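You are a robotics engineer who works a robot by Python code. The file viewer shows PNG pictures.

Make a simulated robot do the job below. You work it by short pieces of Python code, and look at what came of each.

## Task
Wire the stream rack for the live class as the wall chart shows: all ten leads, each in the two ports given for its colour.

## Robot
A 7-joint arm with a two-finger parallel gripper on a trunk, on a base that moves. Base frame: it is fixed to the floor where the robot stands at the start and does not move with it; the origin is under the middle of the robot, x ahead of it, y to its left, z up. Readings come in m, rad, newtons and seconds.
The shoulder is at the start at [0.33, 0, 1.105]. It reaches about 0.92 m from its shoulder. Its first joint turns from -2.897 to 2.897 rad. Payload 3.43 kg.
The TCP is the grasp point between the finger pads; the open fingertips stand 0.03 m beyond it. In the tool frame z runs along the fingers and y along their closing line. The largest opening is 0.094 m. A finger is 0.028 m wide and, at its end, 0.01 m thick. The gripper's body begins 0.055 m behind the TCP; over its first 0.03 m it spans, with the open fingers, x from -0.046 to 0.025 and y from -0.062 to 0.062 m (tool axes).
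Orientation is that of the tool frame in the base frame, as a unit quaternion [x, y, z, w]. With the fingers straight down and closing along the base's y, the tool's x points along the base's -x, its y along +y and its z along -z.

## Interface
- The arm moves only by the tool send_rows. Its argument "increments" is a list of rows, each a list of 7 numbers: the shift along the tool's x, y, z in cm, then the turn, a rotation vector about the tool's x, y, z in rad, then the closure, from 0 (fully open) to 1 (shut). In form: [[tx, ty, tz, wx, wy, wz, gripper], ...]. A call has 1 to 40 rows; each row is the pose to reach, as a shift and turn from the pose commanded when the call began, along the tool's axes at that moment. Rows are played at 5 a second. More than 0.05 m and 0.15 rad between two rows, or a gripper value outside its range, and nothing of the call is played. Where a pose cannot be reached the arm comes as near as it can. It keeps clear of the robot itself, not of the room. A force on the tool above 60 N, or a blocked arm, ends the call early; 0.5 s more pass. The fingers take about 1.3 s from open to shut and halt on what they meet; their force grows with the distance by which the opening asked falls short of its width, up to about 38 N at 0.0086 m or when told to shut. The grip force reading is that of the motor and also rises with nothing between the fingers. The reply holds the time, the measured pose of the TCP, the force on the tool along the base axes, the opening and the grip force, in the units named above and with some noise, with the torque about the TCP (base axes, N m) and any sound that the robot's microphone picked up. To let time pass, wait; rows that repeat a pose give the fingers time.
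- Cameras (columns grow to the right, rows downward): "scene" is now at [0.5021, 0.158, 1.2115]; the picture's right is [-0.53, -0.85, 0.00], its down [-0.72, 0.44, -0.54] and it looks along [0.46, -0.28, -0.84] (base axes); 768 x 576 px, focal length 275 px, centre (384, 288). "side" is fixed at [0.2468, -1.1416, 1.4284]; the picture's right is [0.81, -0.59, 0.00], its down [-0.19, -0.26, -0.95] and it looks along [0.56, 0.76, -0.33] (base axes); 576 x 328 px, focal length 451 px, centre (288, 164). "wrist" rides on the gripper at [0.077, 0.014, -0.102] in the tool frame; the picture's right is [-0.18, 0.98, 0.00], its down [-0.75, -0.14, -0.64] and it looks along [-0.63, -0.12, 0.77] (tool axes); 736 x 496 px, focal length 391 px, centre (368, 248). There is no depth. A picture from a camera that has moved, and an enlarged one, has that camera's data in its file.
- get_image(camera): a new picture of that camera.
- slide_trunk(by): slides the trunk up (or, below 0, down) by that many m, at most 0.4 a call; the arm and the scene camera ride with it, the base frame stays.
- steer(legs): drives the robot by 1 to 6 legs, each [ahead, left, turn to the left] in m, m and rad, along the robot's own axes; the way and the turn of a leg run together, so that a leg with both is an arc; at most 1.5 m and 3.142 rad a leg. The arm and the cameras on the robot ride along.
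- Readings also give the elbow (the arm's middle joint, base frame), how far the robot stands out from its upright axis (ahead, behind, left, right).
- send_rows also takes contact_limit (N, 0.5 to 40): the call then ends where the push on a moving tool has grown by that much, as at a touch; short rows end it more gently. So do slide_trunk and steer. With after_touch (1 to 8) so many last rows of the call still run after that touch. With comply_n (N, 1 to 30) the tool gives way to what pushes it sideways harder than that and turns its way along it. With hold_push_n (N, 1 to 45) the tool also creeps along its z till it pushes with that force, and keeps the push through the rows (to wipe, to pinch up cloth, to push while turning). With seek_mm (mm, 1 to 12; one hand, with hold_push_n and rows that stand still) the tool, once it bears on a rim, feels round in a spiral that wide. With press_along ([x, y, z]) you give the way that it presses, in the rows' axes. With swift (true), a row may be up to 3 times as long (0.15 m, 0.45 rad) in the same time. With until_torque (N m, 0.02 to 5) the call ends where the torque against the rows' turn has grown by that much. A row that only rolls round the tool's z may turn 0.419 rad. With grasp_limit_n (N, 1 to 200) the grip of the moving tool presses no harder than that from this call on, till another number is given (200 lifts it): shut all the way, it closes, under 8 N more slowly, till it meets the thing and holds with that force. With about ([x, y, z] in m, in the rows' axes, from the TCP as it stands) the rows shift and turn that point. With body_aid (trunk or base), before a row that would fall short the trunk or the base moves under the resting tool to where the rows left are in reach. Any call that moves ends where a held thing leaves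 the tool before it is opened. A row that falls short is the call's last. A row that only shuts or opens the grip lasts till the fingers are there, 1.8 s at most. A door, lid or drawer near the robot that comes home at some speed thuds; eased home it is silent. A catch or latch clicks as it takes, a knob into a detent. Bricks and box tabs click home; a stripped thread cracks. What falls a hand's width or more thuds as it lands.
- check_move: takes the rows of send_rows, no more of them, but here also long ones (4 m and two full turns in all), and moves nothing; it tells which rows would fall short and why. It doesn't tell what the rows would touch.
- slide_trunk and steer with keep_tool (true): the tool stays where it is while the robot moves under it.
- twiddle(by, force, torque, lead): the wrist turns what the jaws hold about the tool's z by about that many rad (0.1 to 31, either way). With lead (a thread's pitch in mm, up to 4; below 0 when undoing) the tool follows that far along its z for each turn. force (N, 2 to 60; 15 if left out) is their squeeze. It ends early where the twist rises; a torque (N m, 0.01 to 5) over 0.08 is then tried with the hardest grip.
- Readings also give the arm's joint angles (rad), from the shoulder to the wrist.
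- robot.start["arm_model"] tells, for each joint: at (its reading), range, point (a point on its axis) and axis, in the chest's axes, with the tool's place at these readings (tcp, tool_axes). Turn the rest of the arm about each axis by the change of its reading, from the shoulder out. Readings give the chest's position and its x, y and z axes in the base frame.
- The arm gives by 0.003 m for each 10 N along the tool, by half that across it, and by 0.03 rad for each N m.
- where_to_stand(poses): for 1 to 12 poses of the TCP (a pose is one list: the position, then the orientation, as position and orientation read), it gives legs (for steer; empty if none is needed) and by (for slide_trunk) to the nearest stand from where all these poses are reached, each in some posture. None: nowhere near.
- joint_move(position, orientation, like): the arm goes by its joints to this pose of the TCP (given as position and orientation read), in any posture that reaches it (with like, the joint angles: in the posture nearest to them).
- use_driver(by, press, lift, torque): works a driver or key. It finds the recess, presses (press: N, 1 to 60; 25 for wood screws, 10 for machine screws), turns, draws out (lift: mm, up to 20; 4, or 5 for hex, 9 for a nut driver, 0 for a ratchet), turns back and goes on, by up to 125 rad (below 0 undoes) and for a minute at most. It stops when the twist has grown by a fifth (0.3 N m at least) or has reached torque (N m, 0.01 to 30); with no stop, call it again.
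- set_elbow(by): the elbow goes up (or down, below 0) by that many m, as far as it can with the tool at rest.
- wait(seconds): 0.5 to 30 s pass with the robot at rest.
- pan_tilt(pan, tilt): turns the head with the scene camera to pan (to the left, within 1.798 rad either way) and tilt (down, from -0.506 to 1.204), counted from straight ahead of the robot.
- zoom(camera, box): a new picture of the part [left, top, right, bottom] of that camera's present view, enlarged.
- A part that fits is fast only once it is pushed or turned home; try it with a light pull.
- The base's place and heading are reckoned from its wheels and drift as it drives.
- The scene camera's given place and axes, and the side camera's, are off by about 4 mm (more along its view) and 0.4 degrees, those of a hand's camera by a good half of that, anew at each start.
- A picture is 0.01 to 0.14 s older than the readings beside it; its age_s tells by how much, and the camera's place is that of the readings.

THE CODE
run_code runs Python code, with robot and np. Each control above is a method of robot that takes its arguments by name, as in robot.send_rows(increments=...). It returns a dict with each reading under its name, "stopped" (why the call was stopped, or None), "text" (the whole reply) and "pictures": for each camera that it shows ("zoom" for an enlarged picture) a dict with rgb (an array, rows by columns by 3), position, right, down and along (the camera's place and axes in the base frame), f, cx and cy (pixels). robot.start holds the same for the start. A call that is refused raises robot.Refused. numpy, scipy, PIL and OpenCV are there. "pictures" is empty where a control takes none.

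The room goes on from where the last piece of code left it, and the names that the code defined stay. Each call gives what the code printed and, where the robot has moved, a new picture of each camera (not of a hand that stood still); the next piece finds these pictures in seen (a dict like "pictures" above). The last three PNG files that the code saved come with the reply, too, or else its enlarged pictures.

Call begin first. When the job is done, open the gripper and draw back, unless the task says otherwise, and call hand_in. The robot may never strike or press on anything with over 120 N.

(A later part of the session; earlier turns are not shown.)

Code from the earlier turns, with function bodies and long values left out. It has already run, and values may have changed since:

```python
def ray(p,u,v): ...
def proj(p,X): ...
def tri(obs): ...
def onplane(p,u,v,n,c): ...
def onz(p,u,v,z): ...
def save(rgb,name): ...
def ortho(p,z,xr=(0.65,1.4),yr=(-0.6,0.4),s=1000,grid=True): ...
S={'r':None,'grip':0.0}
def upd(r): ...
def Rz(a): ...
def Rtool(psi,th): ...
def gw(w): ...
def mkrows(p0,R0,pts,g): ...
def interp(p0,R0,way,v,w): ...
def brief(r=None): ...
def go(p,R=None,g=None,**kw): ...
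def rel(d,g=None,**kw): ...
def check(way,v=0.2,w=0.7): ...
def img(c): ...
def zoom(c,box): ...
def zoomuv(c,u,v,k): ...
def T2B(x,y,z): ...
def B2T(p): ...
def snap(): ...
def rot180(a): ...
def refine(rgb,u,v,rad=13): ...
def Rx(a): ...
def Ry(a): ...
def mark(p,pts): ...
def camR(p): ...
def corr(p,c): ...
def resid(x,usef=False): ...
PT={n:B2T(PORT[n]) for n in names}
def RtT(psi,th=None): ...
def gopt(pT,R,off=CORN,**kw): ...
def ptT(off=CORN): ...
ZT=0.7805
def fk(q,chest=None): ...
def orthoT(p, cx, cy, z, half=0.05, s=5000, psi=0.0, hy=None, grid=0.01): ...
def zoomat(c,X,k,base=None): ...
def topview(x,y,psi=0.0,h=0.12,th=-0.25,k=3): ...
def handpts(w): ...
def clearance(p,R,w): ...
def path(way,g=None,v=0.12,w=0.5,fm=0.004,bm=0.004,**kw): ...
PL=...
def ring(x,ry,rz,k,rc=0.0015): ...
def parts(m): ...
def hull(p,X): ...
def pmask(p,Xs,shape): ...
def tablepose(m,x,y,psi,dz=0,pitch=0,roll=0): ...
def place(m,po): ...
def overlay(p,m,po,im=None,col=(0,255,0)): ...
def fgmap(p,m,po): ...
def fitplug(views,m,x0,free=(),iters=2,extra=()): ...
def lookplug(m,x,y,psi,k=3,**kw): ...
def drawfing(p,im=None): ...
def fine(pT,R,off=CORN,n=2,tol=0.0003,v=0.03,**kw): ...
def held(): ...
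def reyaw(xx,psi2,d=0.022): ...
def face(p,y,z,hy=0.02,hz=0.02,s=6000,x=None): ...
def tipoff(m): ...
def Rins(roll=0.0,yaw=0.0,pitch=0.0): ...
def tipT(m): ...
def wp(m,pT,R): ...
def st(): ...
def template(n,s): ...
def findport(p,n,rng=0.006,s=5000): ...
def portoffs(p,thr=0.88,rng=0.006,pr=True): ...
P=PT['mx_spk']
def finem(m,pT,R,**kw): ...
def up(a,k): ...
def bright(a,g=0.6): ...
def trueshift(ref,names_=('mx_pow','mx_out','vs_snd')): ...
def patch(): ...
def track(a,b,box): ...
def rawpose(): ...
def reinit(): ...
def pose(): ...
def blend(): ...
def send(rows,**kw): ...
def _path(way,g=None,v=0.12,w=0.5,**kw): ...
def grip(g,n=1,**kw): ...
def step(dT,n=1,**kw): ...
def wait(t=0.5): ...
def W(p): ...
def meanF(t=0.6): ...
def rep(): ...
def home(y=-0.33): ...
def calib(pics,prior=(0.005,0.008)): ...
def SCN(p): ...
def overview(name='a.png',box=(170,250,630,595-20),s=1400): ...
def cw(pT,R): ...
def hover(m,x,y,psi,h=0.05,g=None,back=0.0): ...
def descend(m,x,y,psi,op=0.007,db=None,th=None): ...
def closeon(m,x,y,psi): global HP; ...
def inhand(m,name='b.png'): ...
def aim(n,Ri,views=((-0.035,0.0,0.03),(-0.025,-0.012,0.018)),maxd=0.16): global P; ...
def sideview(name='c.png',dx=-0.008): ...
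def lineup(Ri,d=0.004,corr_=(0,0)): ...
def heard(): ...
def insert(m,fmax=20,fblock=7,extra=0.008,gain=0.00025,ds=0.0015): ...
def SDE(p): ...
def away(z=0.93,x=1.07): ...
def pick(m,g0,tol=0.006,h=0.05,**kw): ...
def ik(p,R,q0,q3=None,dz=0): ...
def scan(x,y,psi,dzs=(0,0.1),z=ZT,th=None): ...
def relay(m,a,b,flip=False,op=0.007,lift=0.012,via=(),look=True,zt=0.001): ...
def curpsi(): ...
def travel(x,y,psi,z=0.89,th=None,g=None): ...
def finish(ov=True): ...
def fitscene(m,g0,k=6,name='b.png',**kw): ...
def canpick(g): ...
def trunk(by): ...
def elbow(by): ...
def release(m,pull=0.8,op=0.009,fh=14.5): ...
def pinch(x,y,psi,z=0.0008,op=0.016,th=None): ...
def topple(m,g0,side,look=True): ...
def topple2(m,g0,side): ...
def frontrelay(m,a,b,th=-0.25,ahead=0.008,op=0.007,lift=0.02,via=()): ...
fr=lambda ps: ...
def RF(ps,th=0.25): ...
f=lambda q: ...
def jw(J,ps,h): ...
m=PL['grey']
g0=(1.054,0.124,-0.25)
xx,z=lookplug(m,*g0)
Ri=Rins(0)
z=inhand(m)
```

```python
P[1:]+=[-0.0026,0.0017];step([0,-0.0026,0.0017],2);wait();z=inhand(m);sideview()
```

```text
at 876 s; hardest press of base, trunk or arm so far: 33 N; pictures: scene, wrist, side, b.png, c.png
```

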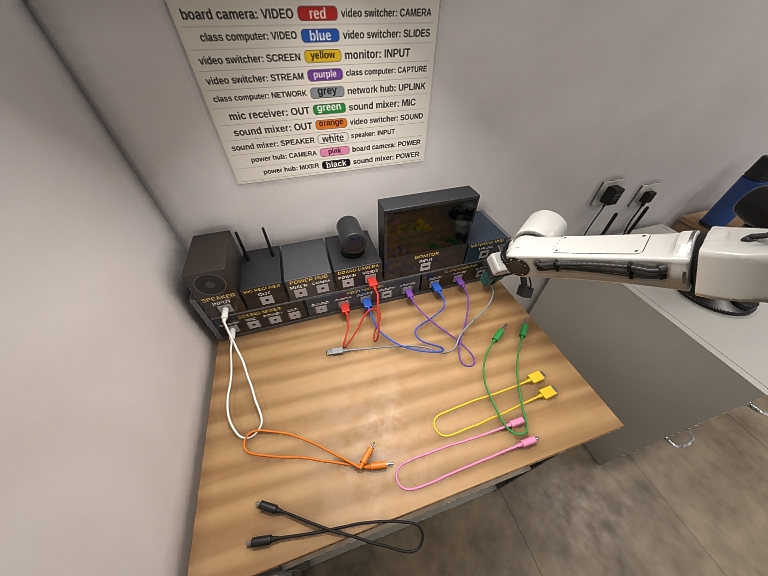

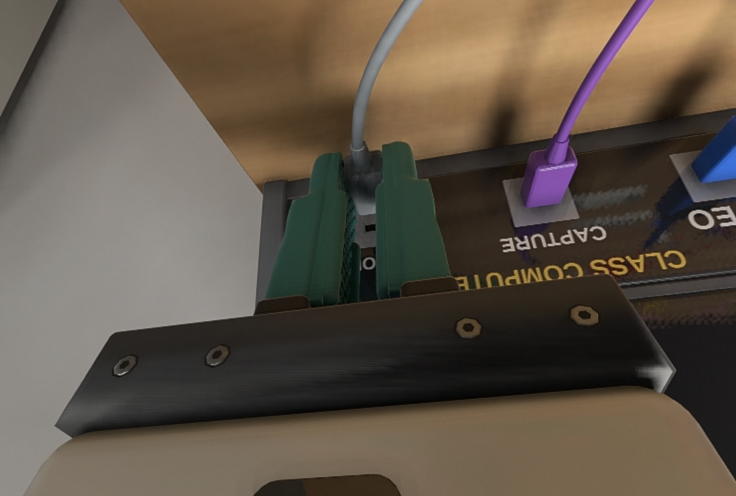

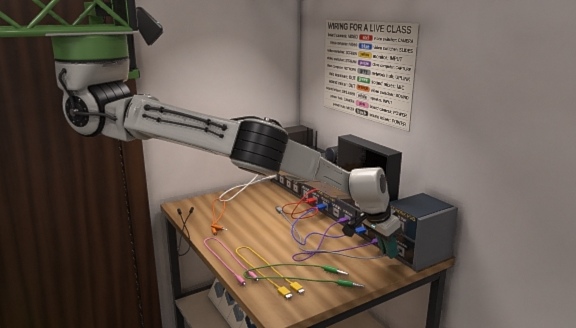

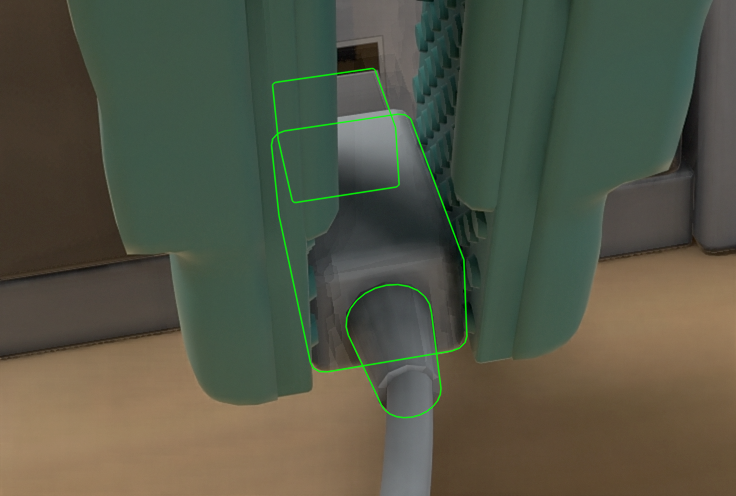

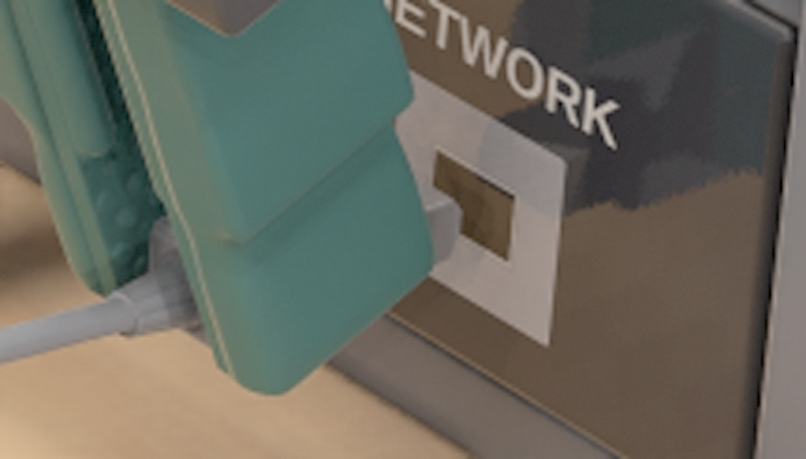

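```python
step([0,-0.0004,0]);finish()
```

```text
[-2.5 -0.4  0. ] [0.5 0.1 0.1] 
[-1.  -0.4  0. ] [0.4 0.1 0. ] 
[ 0.5 -0.4  0. ] [ 0.6 -0.2  0. ] 
[ 2.  -0.4  0. ] [ 0.5 -0.1  0. ] 
[ 3.5 -0.4  0. ] [ 0.5 -0.5 -0.4] 
[ 5.  -0.4  0. ] [-0.6 -0.2 -3.3] 
[ 6.5 -0.4 -0.6] [-2.5  0.4 -3.9] 
[ 8.  -0.4 -1.2] [-3.5  1.2 -2.2] 
[ 9.5 -0.1 -1.7] [-3.4 -0.2 -0.4] 
[11.  -0.1 -1.7] [-4.1 -1.1 -2.1] 
[12.5 -0.4 -2.3] [-7.6 -0.6  1.2] 
[14.  -0.4 -2.2] [-9.9  0.5  1.2] 
[15.5 -0.4 -2.1] [-8.6 -0.2  0.9] 
[17.  -0.4 -2. ] [-8.4  0.4 -1.4] 
[18.5 -0.4 -2.1] [-8.8  1.  -1.5] heard: snap
snap
home [19.5 -0.4 -2.1] [-12.9   1.2  -0.3] []
home [20.5 -0.4 -2.1] [-17.1   0.7   2.5] []
pull [ 3.2 -1.4 -0.9] at [14.5 -0.4 -2.1] []
at 909 s; hardest press of base, trunk or arm so far: 33 N; pictures: scene, wrist, side, c.png, a.png
```

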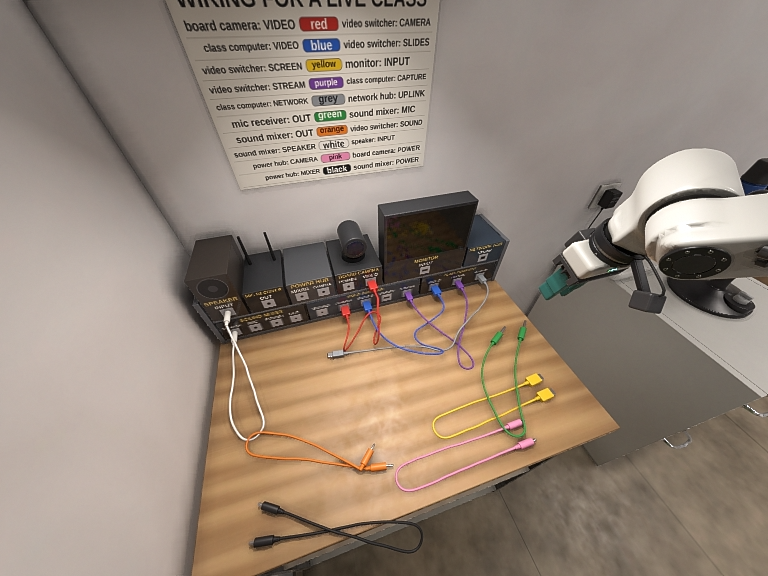

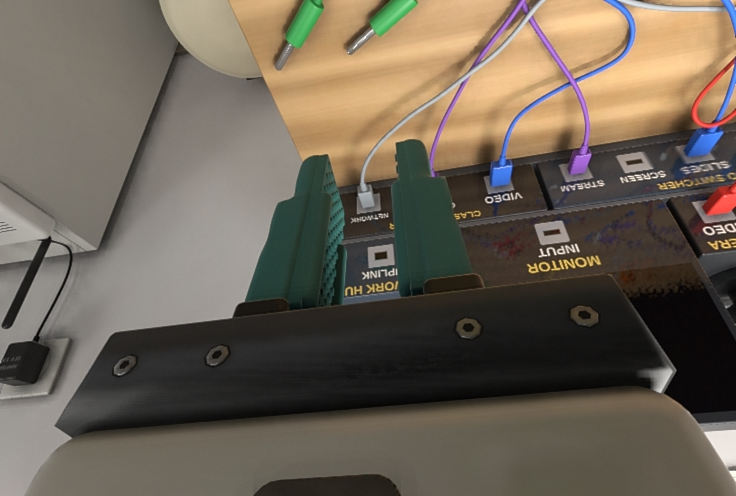

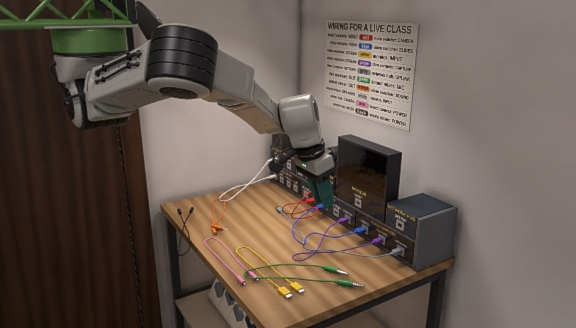

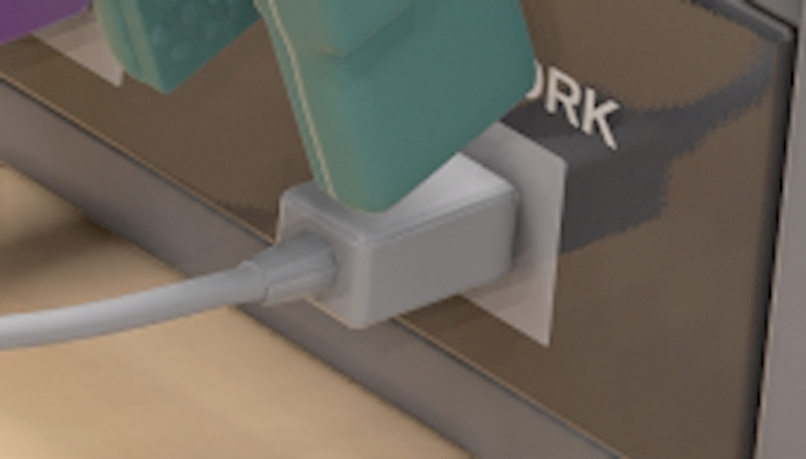

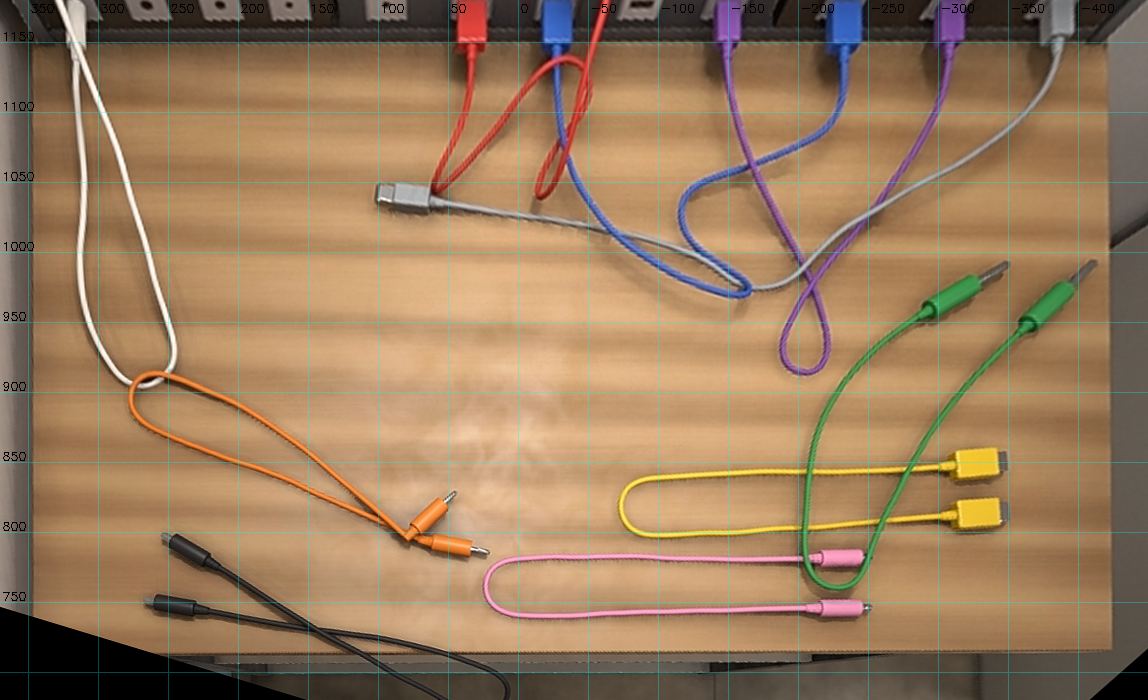

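```python
travel(0.98,0.05,1.5,z=0.93,th=-0.15)
z=topview(1.039,0.08,psi=1.5,th=-0.15,k=3);save(orthoT(z,1.04,0.075,ZT+0.008,0.04,8000),'b.png')
xx,(mm,po)=fitplug([z],m,(1.039,0.089,1.5));print(xx);save(rot180(overlay(z,mm,po)),'a.png')
save(up(zoomat('side',T2B(1.04,0.07,ZT+0.008),16)['rgb'],1.3),'c.png')
```

```text
tcp [1.0405 0.0958 0.8874] elbow [0.8475, -0.2088, 1.2345] q [ 0.18  1.58 -2.04  1.47  1.6  -1.25 -0.2 ] None
[1.041  0.0874 1.4319]
at 913 s; hardest press of base, trunk or arm so far: 33 N; pictures: scene, wrist, side, b.png, a.png, c.png
```

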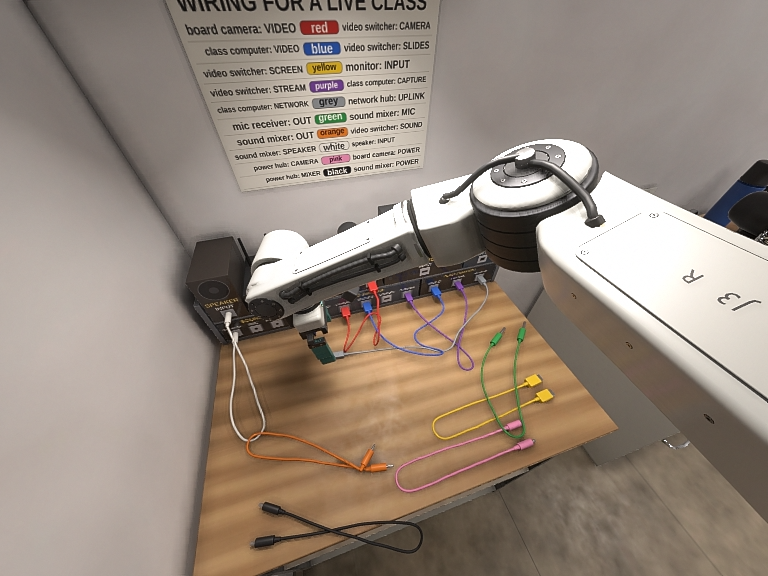

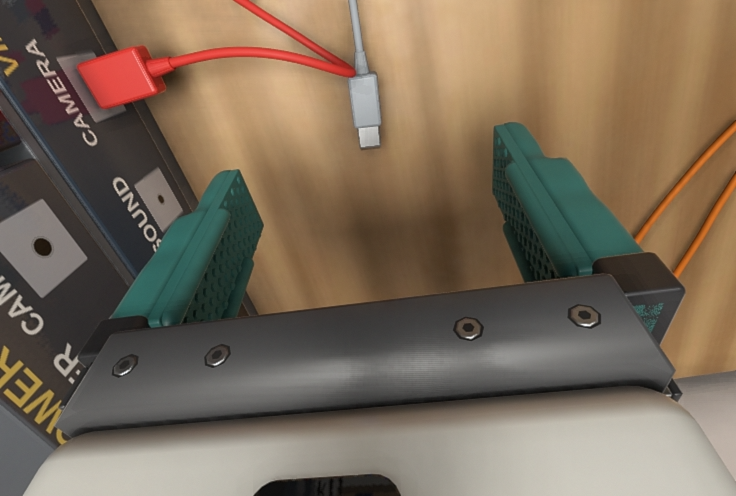

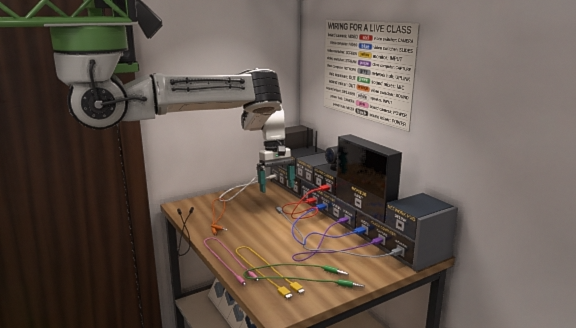

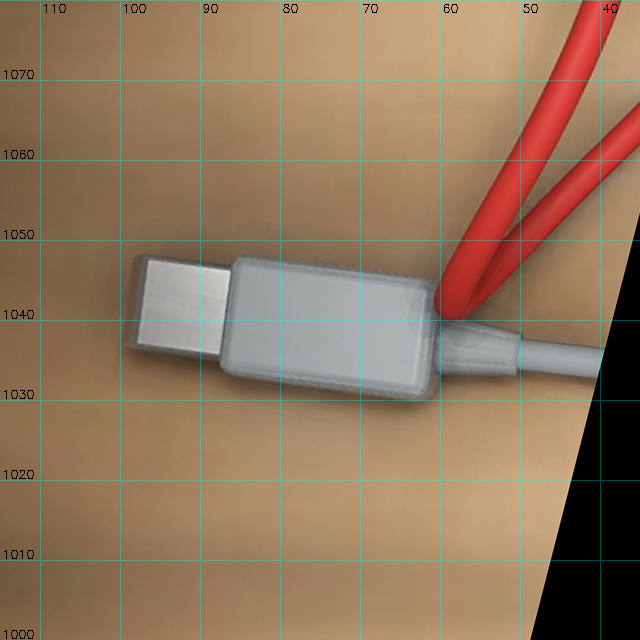

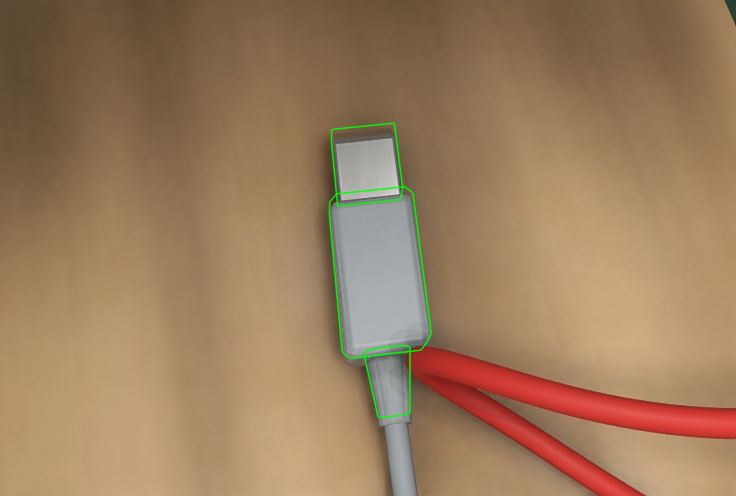

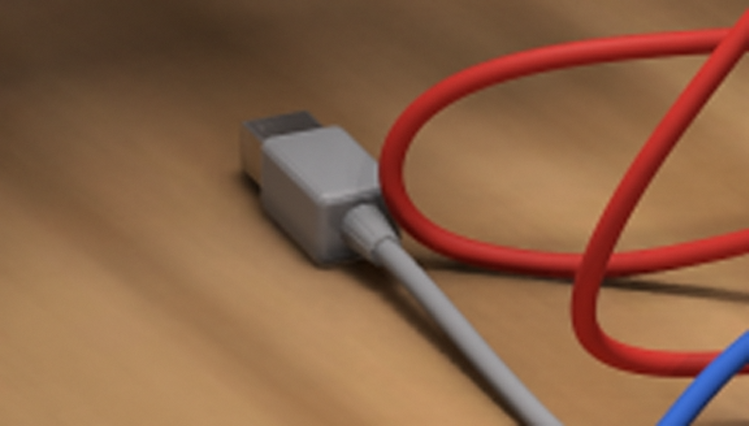

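```python
frontrelay(m,xx,(0.945,0.075,1.72),th=-0.15,ahead=0.014,op=0.007,lift=0.005)
xx,z=lookplug(m,0.945,0.075,1.72)
if abs(xx[2]-1.72)<0.3:
    print(canpick(xx));pick(m,xx,db=0.0268)
```

```text
down 0.000500000000000056 False
w 0.0135
plug [0.9448 0.0742 1.831 ]
every row is in reach
plug [0.9464 0.0725 1.8421]
touch [-0.   0.   0.6] [-0.9, -0.3, 1.3] True
w 0.0138 gf 37.9 F [0.8, 0.0, 1.0]
in hand [-0.0129  0.      0.0353]
at 937 s; hardest press of base, trunk or arm so far: 33 N; pictures: scene, wrist, side, a.png, b.png
```

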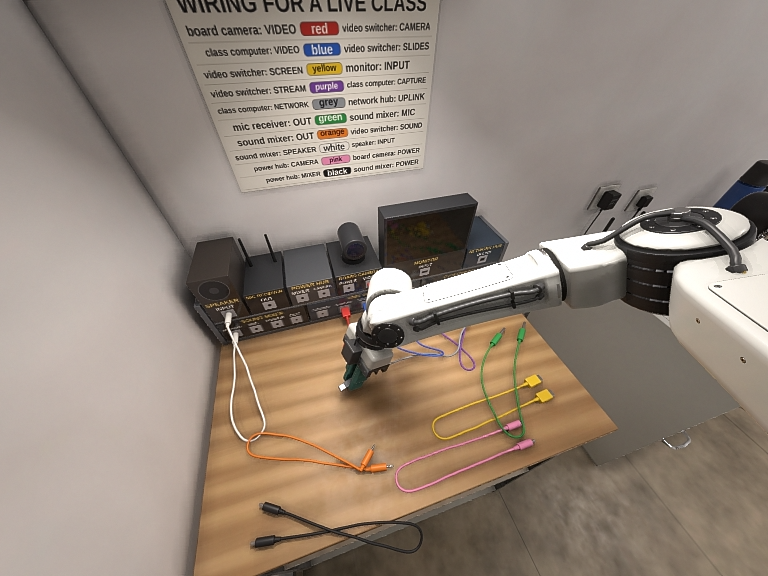

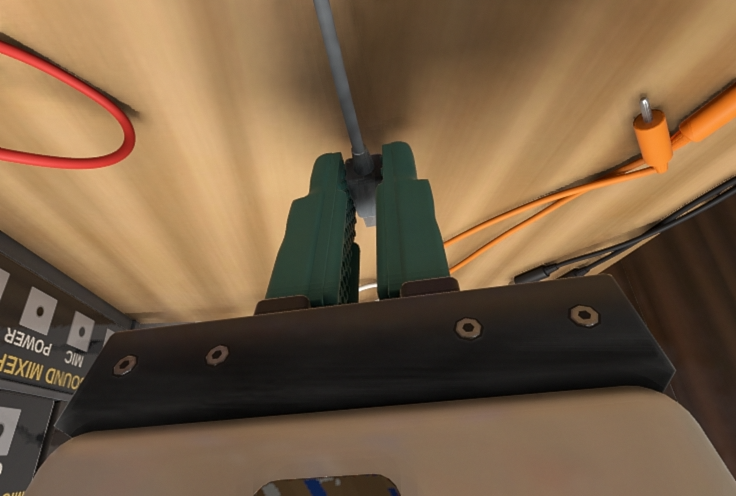

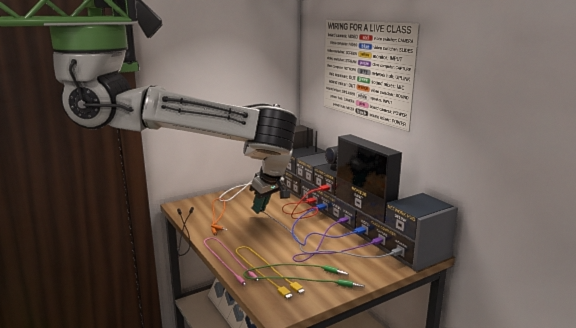

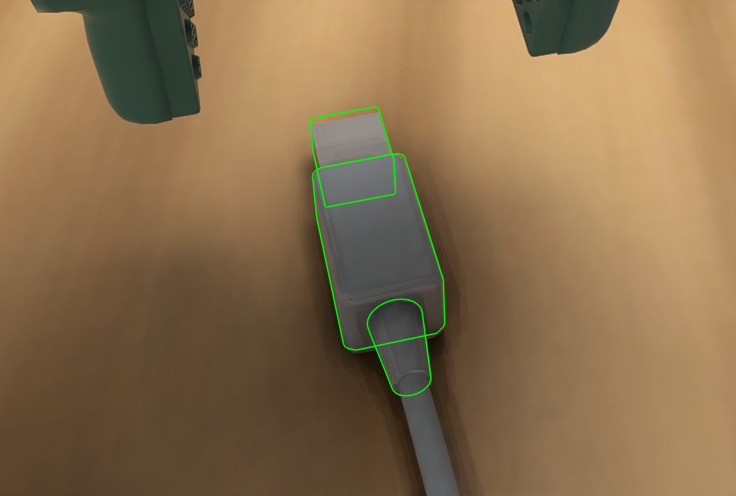

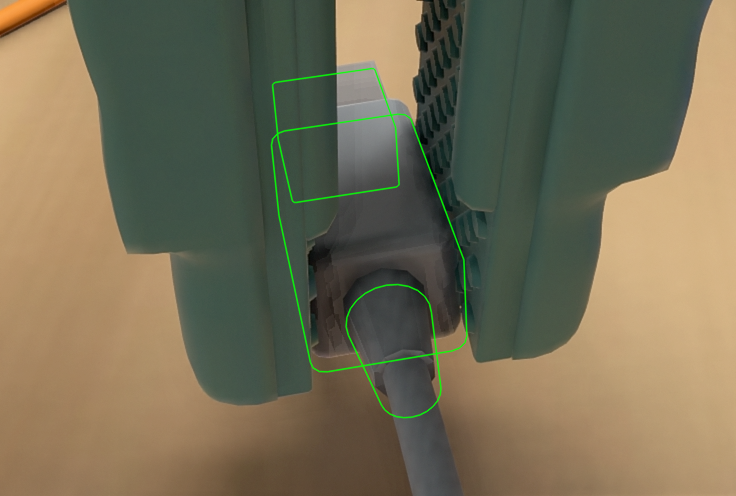

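```python
import inspect
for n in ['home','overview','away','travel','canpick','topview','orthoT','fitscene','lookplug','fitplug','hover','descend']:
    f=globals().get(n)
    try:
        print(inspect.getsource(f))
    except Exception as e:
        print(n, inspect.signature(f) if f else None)
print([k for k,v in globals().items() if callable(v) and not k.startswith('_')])
save(img('scene')['rgb'],'a.png');save(img('side')['rgb'],'b.png');save(img('wrist')['rgb'],'c.png')
```

```text
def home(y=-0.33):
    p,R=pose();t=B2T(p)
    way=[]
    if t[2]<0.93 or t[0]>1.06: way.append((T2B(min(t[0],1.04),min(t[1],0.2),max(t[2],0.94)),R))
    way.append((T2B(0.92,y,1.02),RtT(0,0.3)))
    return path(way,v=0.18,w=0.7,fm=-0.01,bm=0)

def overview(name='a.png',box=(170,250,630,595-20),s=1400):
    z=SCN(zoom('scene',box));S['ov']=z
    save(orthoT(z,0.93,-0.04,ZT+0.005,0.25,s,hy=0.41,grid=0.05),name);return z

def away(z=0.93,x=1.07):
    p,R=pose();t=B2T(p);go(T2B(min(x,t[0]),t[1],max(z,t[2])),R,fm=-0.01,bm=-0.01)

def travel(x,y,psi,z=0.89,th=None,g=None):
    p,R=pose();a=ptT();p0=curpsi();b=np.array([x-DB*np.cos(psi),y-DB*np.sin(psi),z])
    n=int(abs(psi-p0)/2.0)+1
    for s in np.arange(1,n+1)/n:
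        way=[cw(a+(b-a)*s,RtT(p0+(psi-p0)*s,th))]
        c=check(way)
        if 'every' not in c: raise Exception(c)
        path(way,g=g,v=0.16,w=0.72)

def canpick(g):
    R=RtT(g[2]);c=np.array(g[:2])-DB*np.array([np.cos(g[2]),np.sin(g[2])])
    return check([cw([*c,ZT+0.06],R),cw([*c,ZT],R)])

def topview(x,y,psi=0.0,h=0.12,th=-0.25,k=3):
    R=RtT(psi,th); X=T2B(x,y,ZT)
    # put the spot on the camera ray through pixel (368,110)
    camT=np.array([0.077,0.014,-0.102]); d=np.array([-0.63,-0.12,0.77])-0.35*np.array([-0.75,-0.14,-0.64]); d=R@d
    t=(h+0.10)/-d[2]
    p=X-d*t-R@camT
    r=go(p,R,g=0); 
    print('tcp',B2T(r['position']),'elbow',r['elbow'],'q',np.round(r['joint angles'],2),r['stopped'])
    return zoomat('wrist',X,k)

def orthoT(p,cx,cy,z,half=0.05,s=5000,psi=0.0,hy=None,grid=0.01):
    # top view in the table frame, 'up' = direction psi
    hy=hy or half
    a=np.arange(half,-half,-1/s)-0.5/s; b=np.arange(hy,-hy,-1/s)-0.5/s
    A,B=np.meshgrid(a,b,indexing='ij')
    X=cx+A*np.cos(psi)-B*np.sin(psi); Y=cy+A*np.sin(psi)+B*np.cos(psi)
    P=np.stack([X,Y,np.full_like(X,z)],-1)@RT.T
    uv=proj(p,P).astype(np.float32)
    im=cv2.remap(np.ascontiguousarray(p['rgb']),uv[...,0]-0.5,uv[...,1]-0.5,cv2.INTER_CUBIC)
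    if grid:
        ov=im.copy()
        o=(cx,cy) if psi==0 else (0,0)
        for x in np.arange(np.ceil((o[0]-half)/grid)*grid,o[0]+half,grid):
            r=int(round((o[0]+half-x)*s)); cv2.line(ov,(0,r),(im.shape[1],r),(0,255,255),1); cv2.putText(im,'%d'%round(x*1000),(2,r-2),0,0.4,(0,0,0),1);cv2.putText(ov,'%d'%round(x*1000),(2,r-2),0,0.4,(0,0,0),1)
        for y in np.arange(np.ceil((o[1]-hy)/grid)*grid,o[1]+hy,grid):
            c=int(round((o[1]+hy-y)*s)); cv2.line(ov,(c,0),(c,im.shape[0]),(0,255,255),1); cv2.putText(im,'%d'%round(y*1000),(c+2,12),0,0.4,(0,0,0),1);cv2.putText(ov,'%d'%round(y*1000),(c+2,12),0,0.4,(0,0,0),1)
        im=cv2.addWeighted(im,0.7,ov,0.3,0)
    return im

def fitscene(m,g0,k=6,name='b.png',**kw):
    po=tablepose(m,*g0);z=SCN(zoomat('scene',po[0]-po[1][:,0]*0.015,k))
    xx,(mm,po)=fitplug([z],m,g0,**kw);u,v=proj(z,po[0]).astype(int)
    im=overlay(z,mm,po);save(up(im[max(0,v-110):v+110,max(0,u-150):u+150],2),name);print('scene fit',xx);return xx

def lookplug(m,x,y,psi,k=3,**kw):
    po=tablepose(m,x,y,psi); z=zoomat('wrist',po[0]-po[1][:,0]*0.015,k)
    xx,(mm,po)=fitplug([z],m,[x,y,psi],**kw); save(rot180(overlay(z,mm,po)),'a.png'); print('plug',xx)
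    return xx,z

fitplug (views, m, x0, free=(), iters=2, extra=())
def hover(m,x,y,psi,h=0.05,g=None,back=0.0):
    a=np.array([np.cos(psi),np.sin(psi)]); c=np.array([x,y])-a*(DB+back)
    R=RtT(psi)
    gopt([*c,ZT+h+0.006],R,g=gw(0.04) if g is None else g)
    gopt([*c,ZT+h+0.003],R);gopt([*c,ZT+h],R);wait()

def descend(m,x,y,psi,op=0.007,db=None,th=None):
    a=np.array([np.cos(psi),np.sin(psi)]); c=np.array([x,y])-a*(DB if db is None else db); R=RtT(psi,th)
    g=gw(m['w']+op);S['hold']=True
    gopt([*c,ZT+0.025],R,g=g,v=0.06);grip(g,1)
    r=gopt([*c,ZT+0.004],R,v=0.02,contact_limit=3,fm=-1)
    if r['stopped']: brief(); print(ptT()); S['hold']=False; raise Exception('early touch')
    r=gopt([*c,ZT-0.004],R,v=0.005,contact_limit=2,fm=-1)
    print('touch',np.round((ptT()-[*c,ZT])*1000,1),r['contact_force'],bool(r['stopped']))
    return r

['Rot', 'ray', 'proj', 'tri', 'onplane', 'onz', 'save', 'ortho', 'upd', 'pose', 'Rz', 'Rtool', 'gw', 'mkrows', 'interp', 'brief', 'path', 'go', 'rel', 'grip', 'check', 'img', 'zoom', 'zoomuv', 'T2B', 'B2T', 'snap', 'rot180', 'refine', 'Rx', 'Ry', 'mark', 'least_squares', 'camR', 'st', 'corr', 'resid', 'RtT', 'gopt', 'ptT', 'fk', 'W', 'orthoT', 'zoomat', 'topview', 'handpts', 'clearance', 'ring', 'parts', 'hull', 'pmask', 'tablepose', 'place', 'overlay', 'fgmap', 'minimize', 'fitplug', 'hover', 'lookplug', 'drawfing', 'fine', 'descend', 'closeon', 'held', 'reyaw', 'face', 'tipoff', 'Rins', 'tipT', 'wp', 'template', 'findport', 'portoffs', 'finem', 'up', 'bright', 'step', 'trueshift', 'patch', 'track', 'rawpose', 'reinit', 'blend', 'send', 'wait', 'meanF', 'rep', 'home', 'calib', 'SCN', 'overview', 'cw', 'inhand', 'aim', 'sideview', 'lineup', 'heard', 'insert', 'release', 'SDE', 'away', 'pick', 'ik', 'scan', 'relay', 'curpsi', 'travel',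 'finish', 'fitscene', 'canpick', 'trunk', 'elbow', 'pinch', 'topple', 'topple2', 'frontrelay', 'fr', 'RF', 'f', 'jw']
at 937 s; hardest press of base, trunk or arm so far: 33 N; pictures: a.png, b.png, c.png
```

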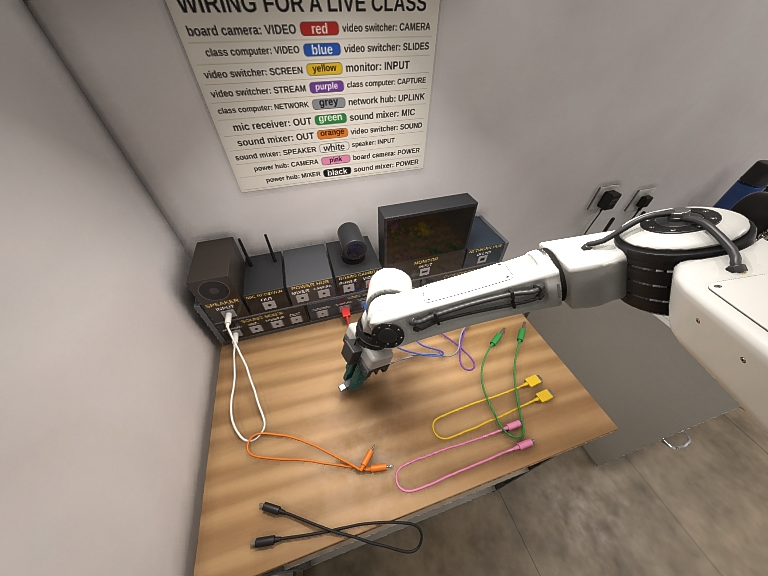

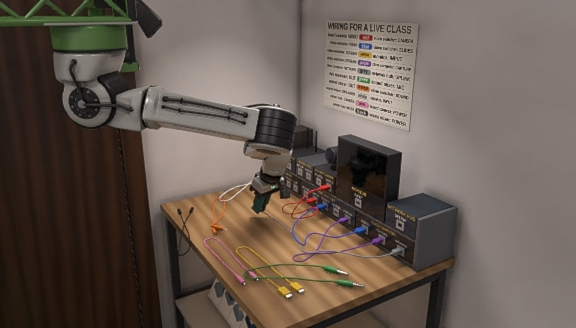

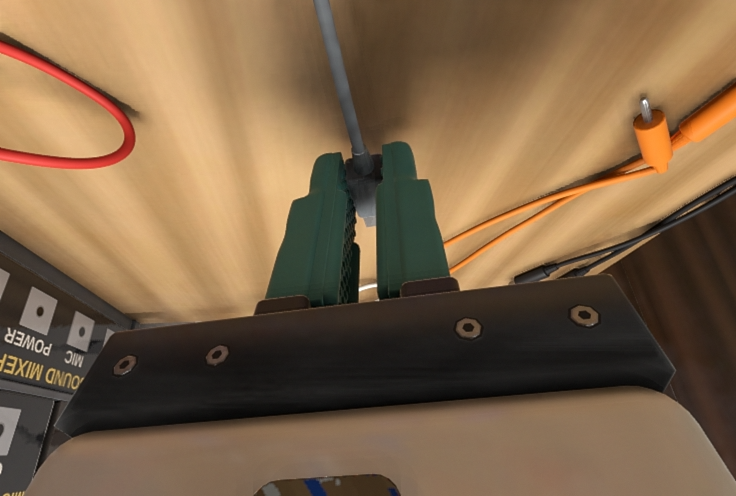

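```python
z=zoom('side',(240,170,420,273));save(bright(z['rgb'],0.8),'a.png')
z=zoom('scene',(330,300,540,420));save(z['rgb'],'b.png')
print(ptT(),curpsi())
```

```text
[0.9534 0.0467 0.8112] 1.8413365709300582
at 937 s; hardest press of base, trunk or arm so far: 33 N; pictures: a.png, b.png
```

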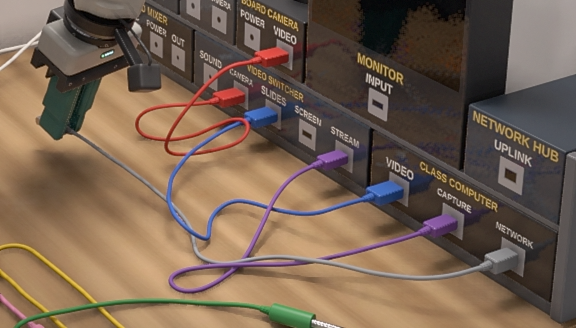

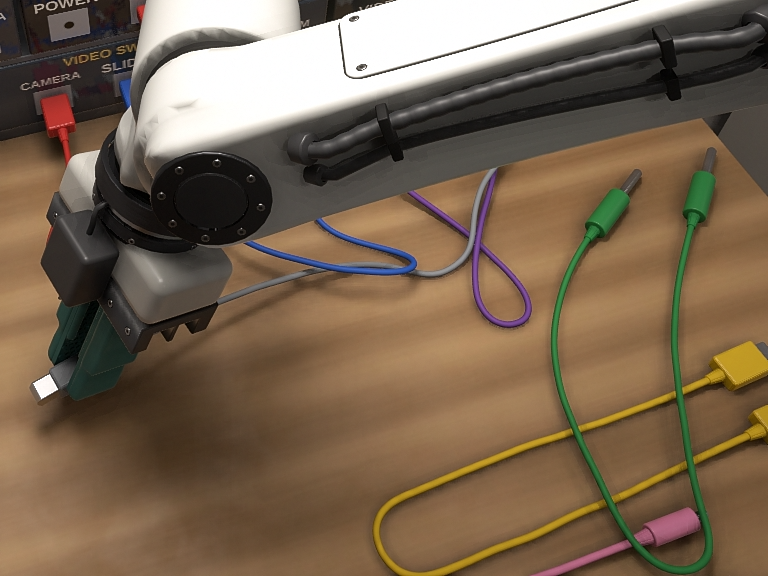

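```python
way=[cw([0.90,0.01,0.82],RtT(1.9)),cw([0.84,-0.05,0.825],RtT(2.0)),cw([0.81,-0.10,0.83],RtT(2.0))]
print(check(way));r=path(way,v=0.07);brief()
z=zoom('side',(200,170,420,295));save(bright(z['rgb'],0.8),'a.png')
```

```text
every row is in reach
p [ 0.7966 -0.1708  0.8611] F [-0.5, -0.6, 0.2] M [0.01, -0.01, -0.01] w 0.0138 gf 38.4 q [ 1.11  1.58 -2.23  2.33  1.43 -0.8  -0.85] stop None joints allow a turn about the tool's z of: [3.84, -2.094] | hardest press of base, trunk or arm so far: 33 N | stops so far: 1
at 941 s; hardest press of base, trunk or arm so far: 33 N; pictures: scene, wrist, side, a.png
```

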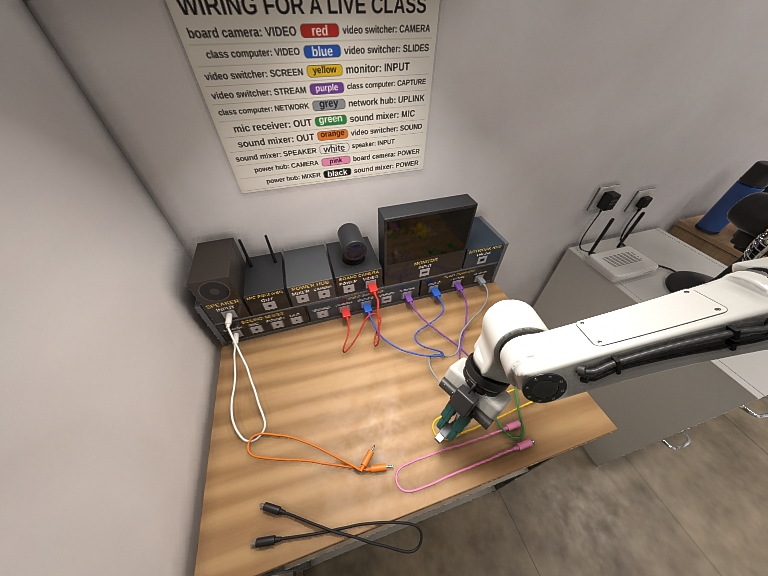

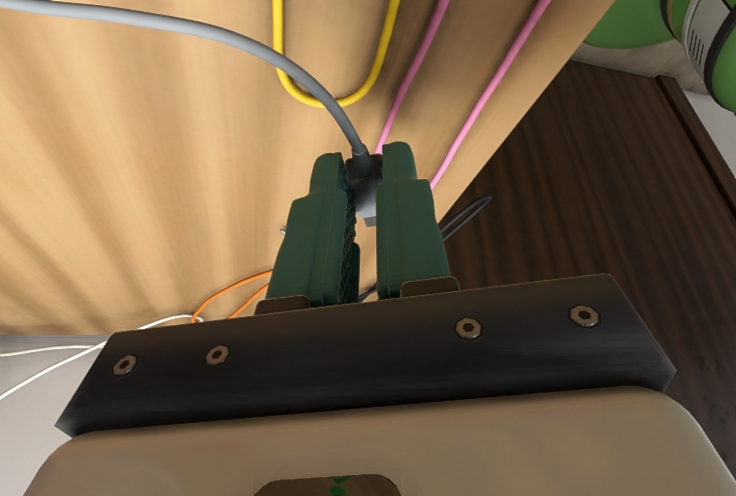

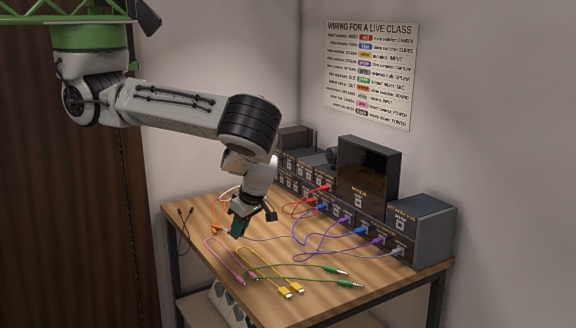

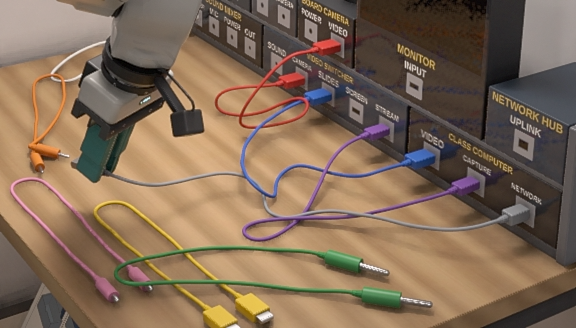

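```python
way=[cw([0.78,-0.10,0.86],RtT(2.0)),cw([0.745,-0.13,0.89],RtT(2.0))]
print(check(way));r=path(way,v=0.06);brief()
z=zoom('side',(200,170,420,295));save(bright(z['rgb'],0.8),'a.png')
```

```text
would fall short: row 4 (row 4: joint 4 at its end (1 is at the shoulder); short by 0.009 m and 0.0 rad; another posture of the arm reaches the last pose; with body_aid the robot looks for a place from which the rows are in reach)
filter reset [ 0.0071  0.0032 -0.0053]
p [ 0.7374 -0.1924  0.9178] F [0.7, -0.5, -0.1] M [0.0, -0.03, 0.01] w 0.0138 gf 38.0 q [ 1.4   1.54 -2.06  2.57  1.46 -1.06 -0.88] stop None out of reach, approached as far as the arm can: row 9 (row 9: joint 4 at its end (1 is at the shoulder); short by 0.009 m and 0.0 rad) | joints allow a turn about the tool's z of: [3.84, -2.094] | hardest press of base, trunk or arm so far: 33 N | stops so far: 1
at 943 s; hardest press of base, trunk or arm so far: 33 N; pictures: scene, wrist, side, a.png
```

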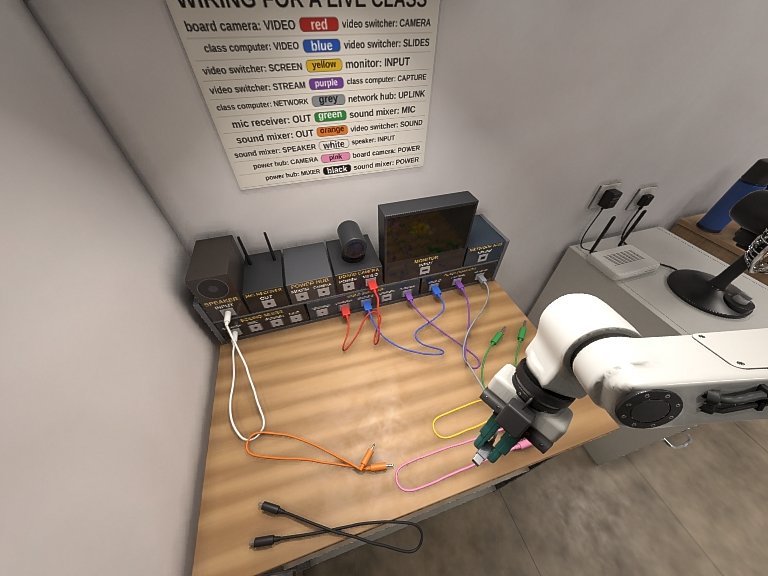

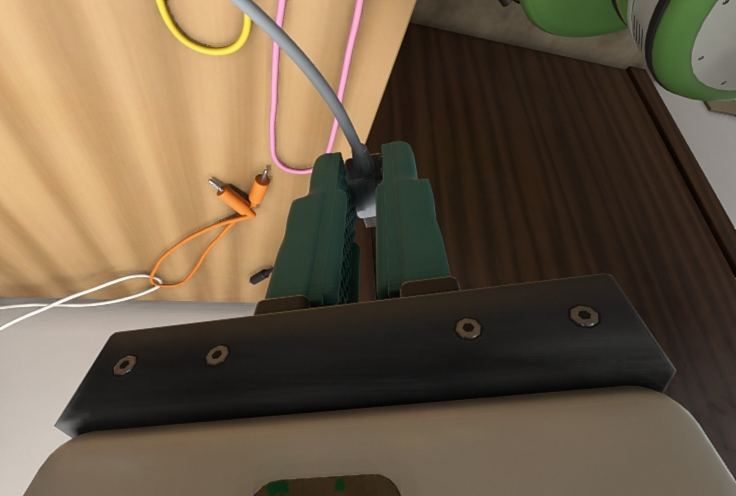

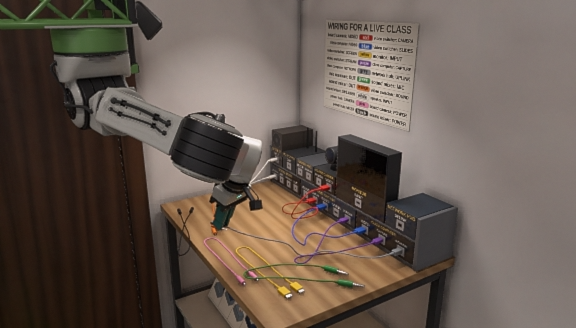

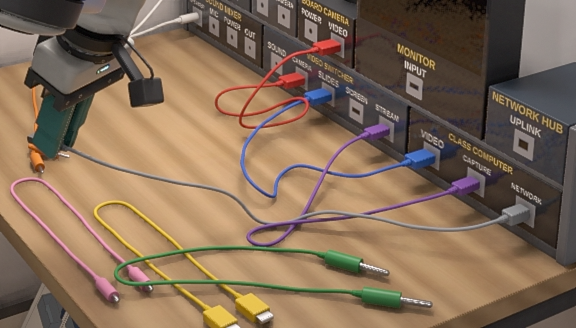

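```python
Ri=Rins(0);port='nh_up'
way=[cw([0.83,-0.16,0.90],RtT(1.5)),wp(m,[0.95,-0.22,0.92],Rins(0,0.7)),wp(m,[1.04,-0.30,0.925],Rins(0,0.2)),wp(m,[1.09,-0.35,0.925],Ri)]
c=check(way);print(c)
if 'every' in c:
    r=path(way,v=0.08);brief();print(B2T(S['r']['elbow']))
    z=zoom('side',(250,170,450,284));save(bright(z['rgb'],0.8),'a.png');inhand(m)
```

```text
every row is in reach
p [ 1.0168 -0.4425  0.9529] F [-0.5, -0.2, -0.5] M [-0.01, 0.04, 0.03] w 0.0138 gf 38.1 q [ 1.27  1.37 -1.71  1.79  1.11 -1.15  0.61] stop None joints allow a turn about the tool's z of: [4.189, -4.014] | hardest press of base, trunk or arm so far: 33 N | stops so far: 1
[ 0.6389 -0.4363  1.1645]
at 949 s; hardest press of base, trunk or arm so far: 33 N; pictures: scene, wrist, side, a.png, b.png
```

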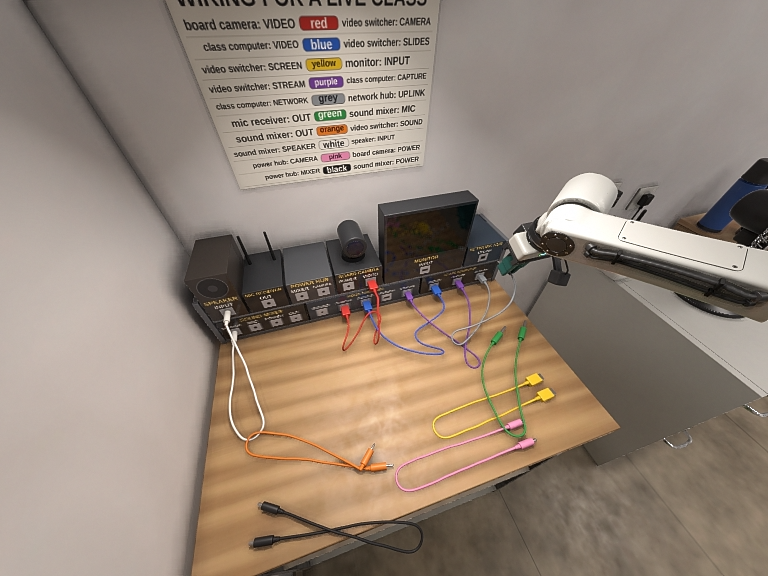

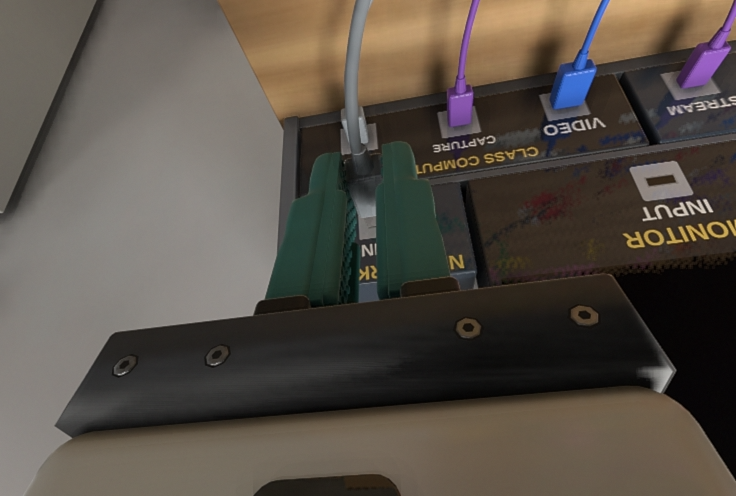

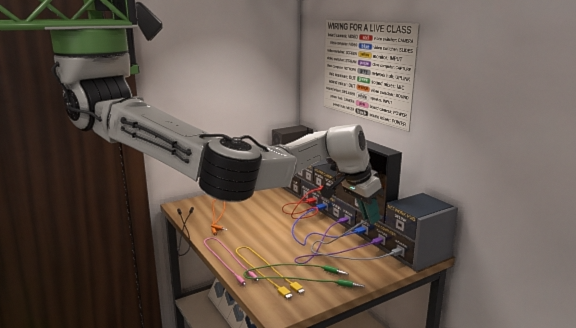

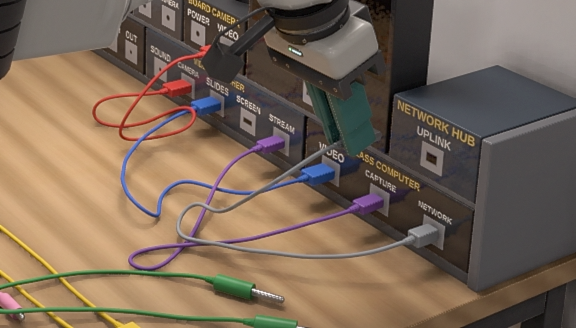

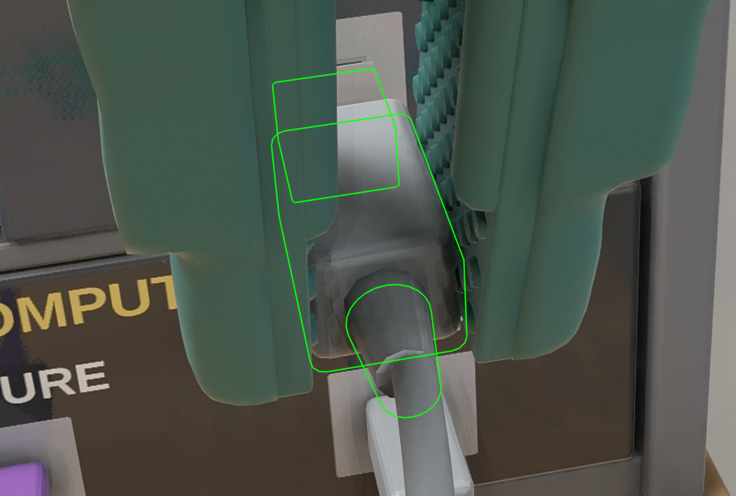

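```python
aim(port,Ri);print(P-PT[port])
lineup(Ri,0.004,(0,0.0));sideview();inhand(m)
```

```text
{}
{}
port offset [0. 0.]
[0. 0. 0.]
F0 [-0.0295  0.3287 -0.15  ]
at 954 s; hardest press of base, trunk or arm so far: 33 N; pictures: scene, wrist, side, c.png, b.png
```

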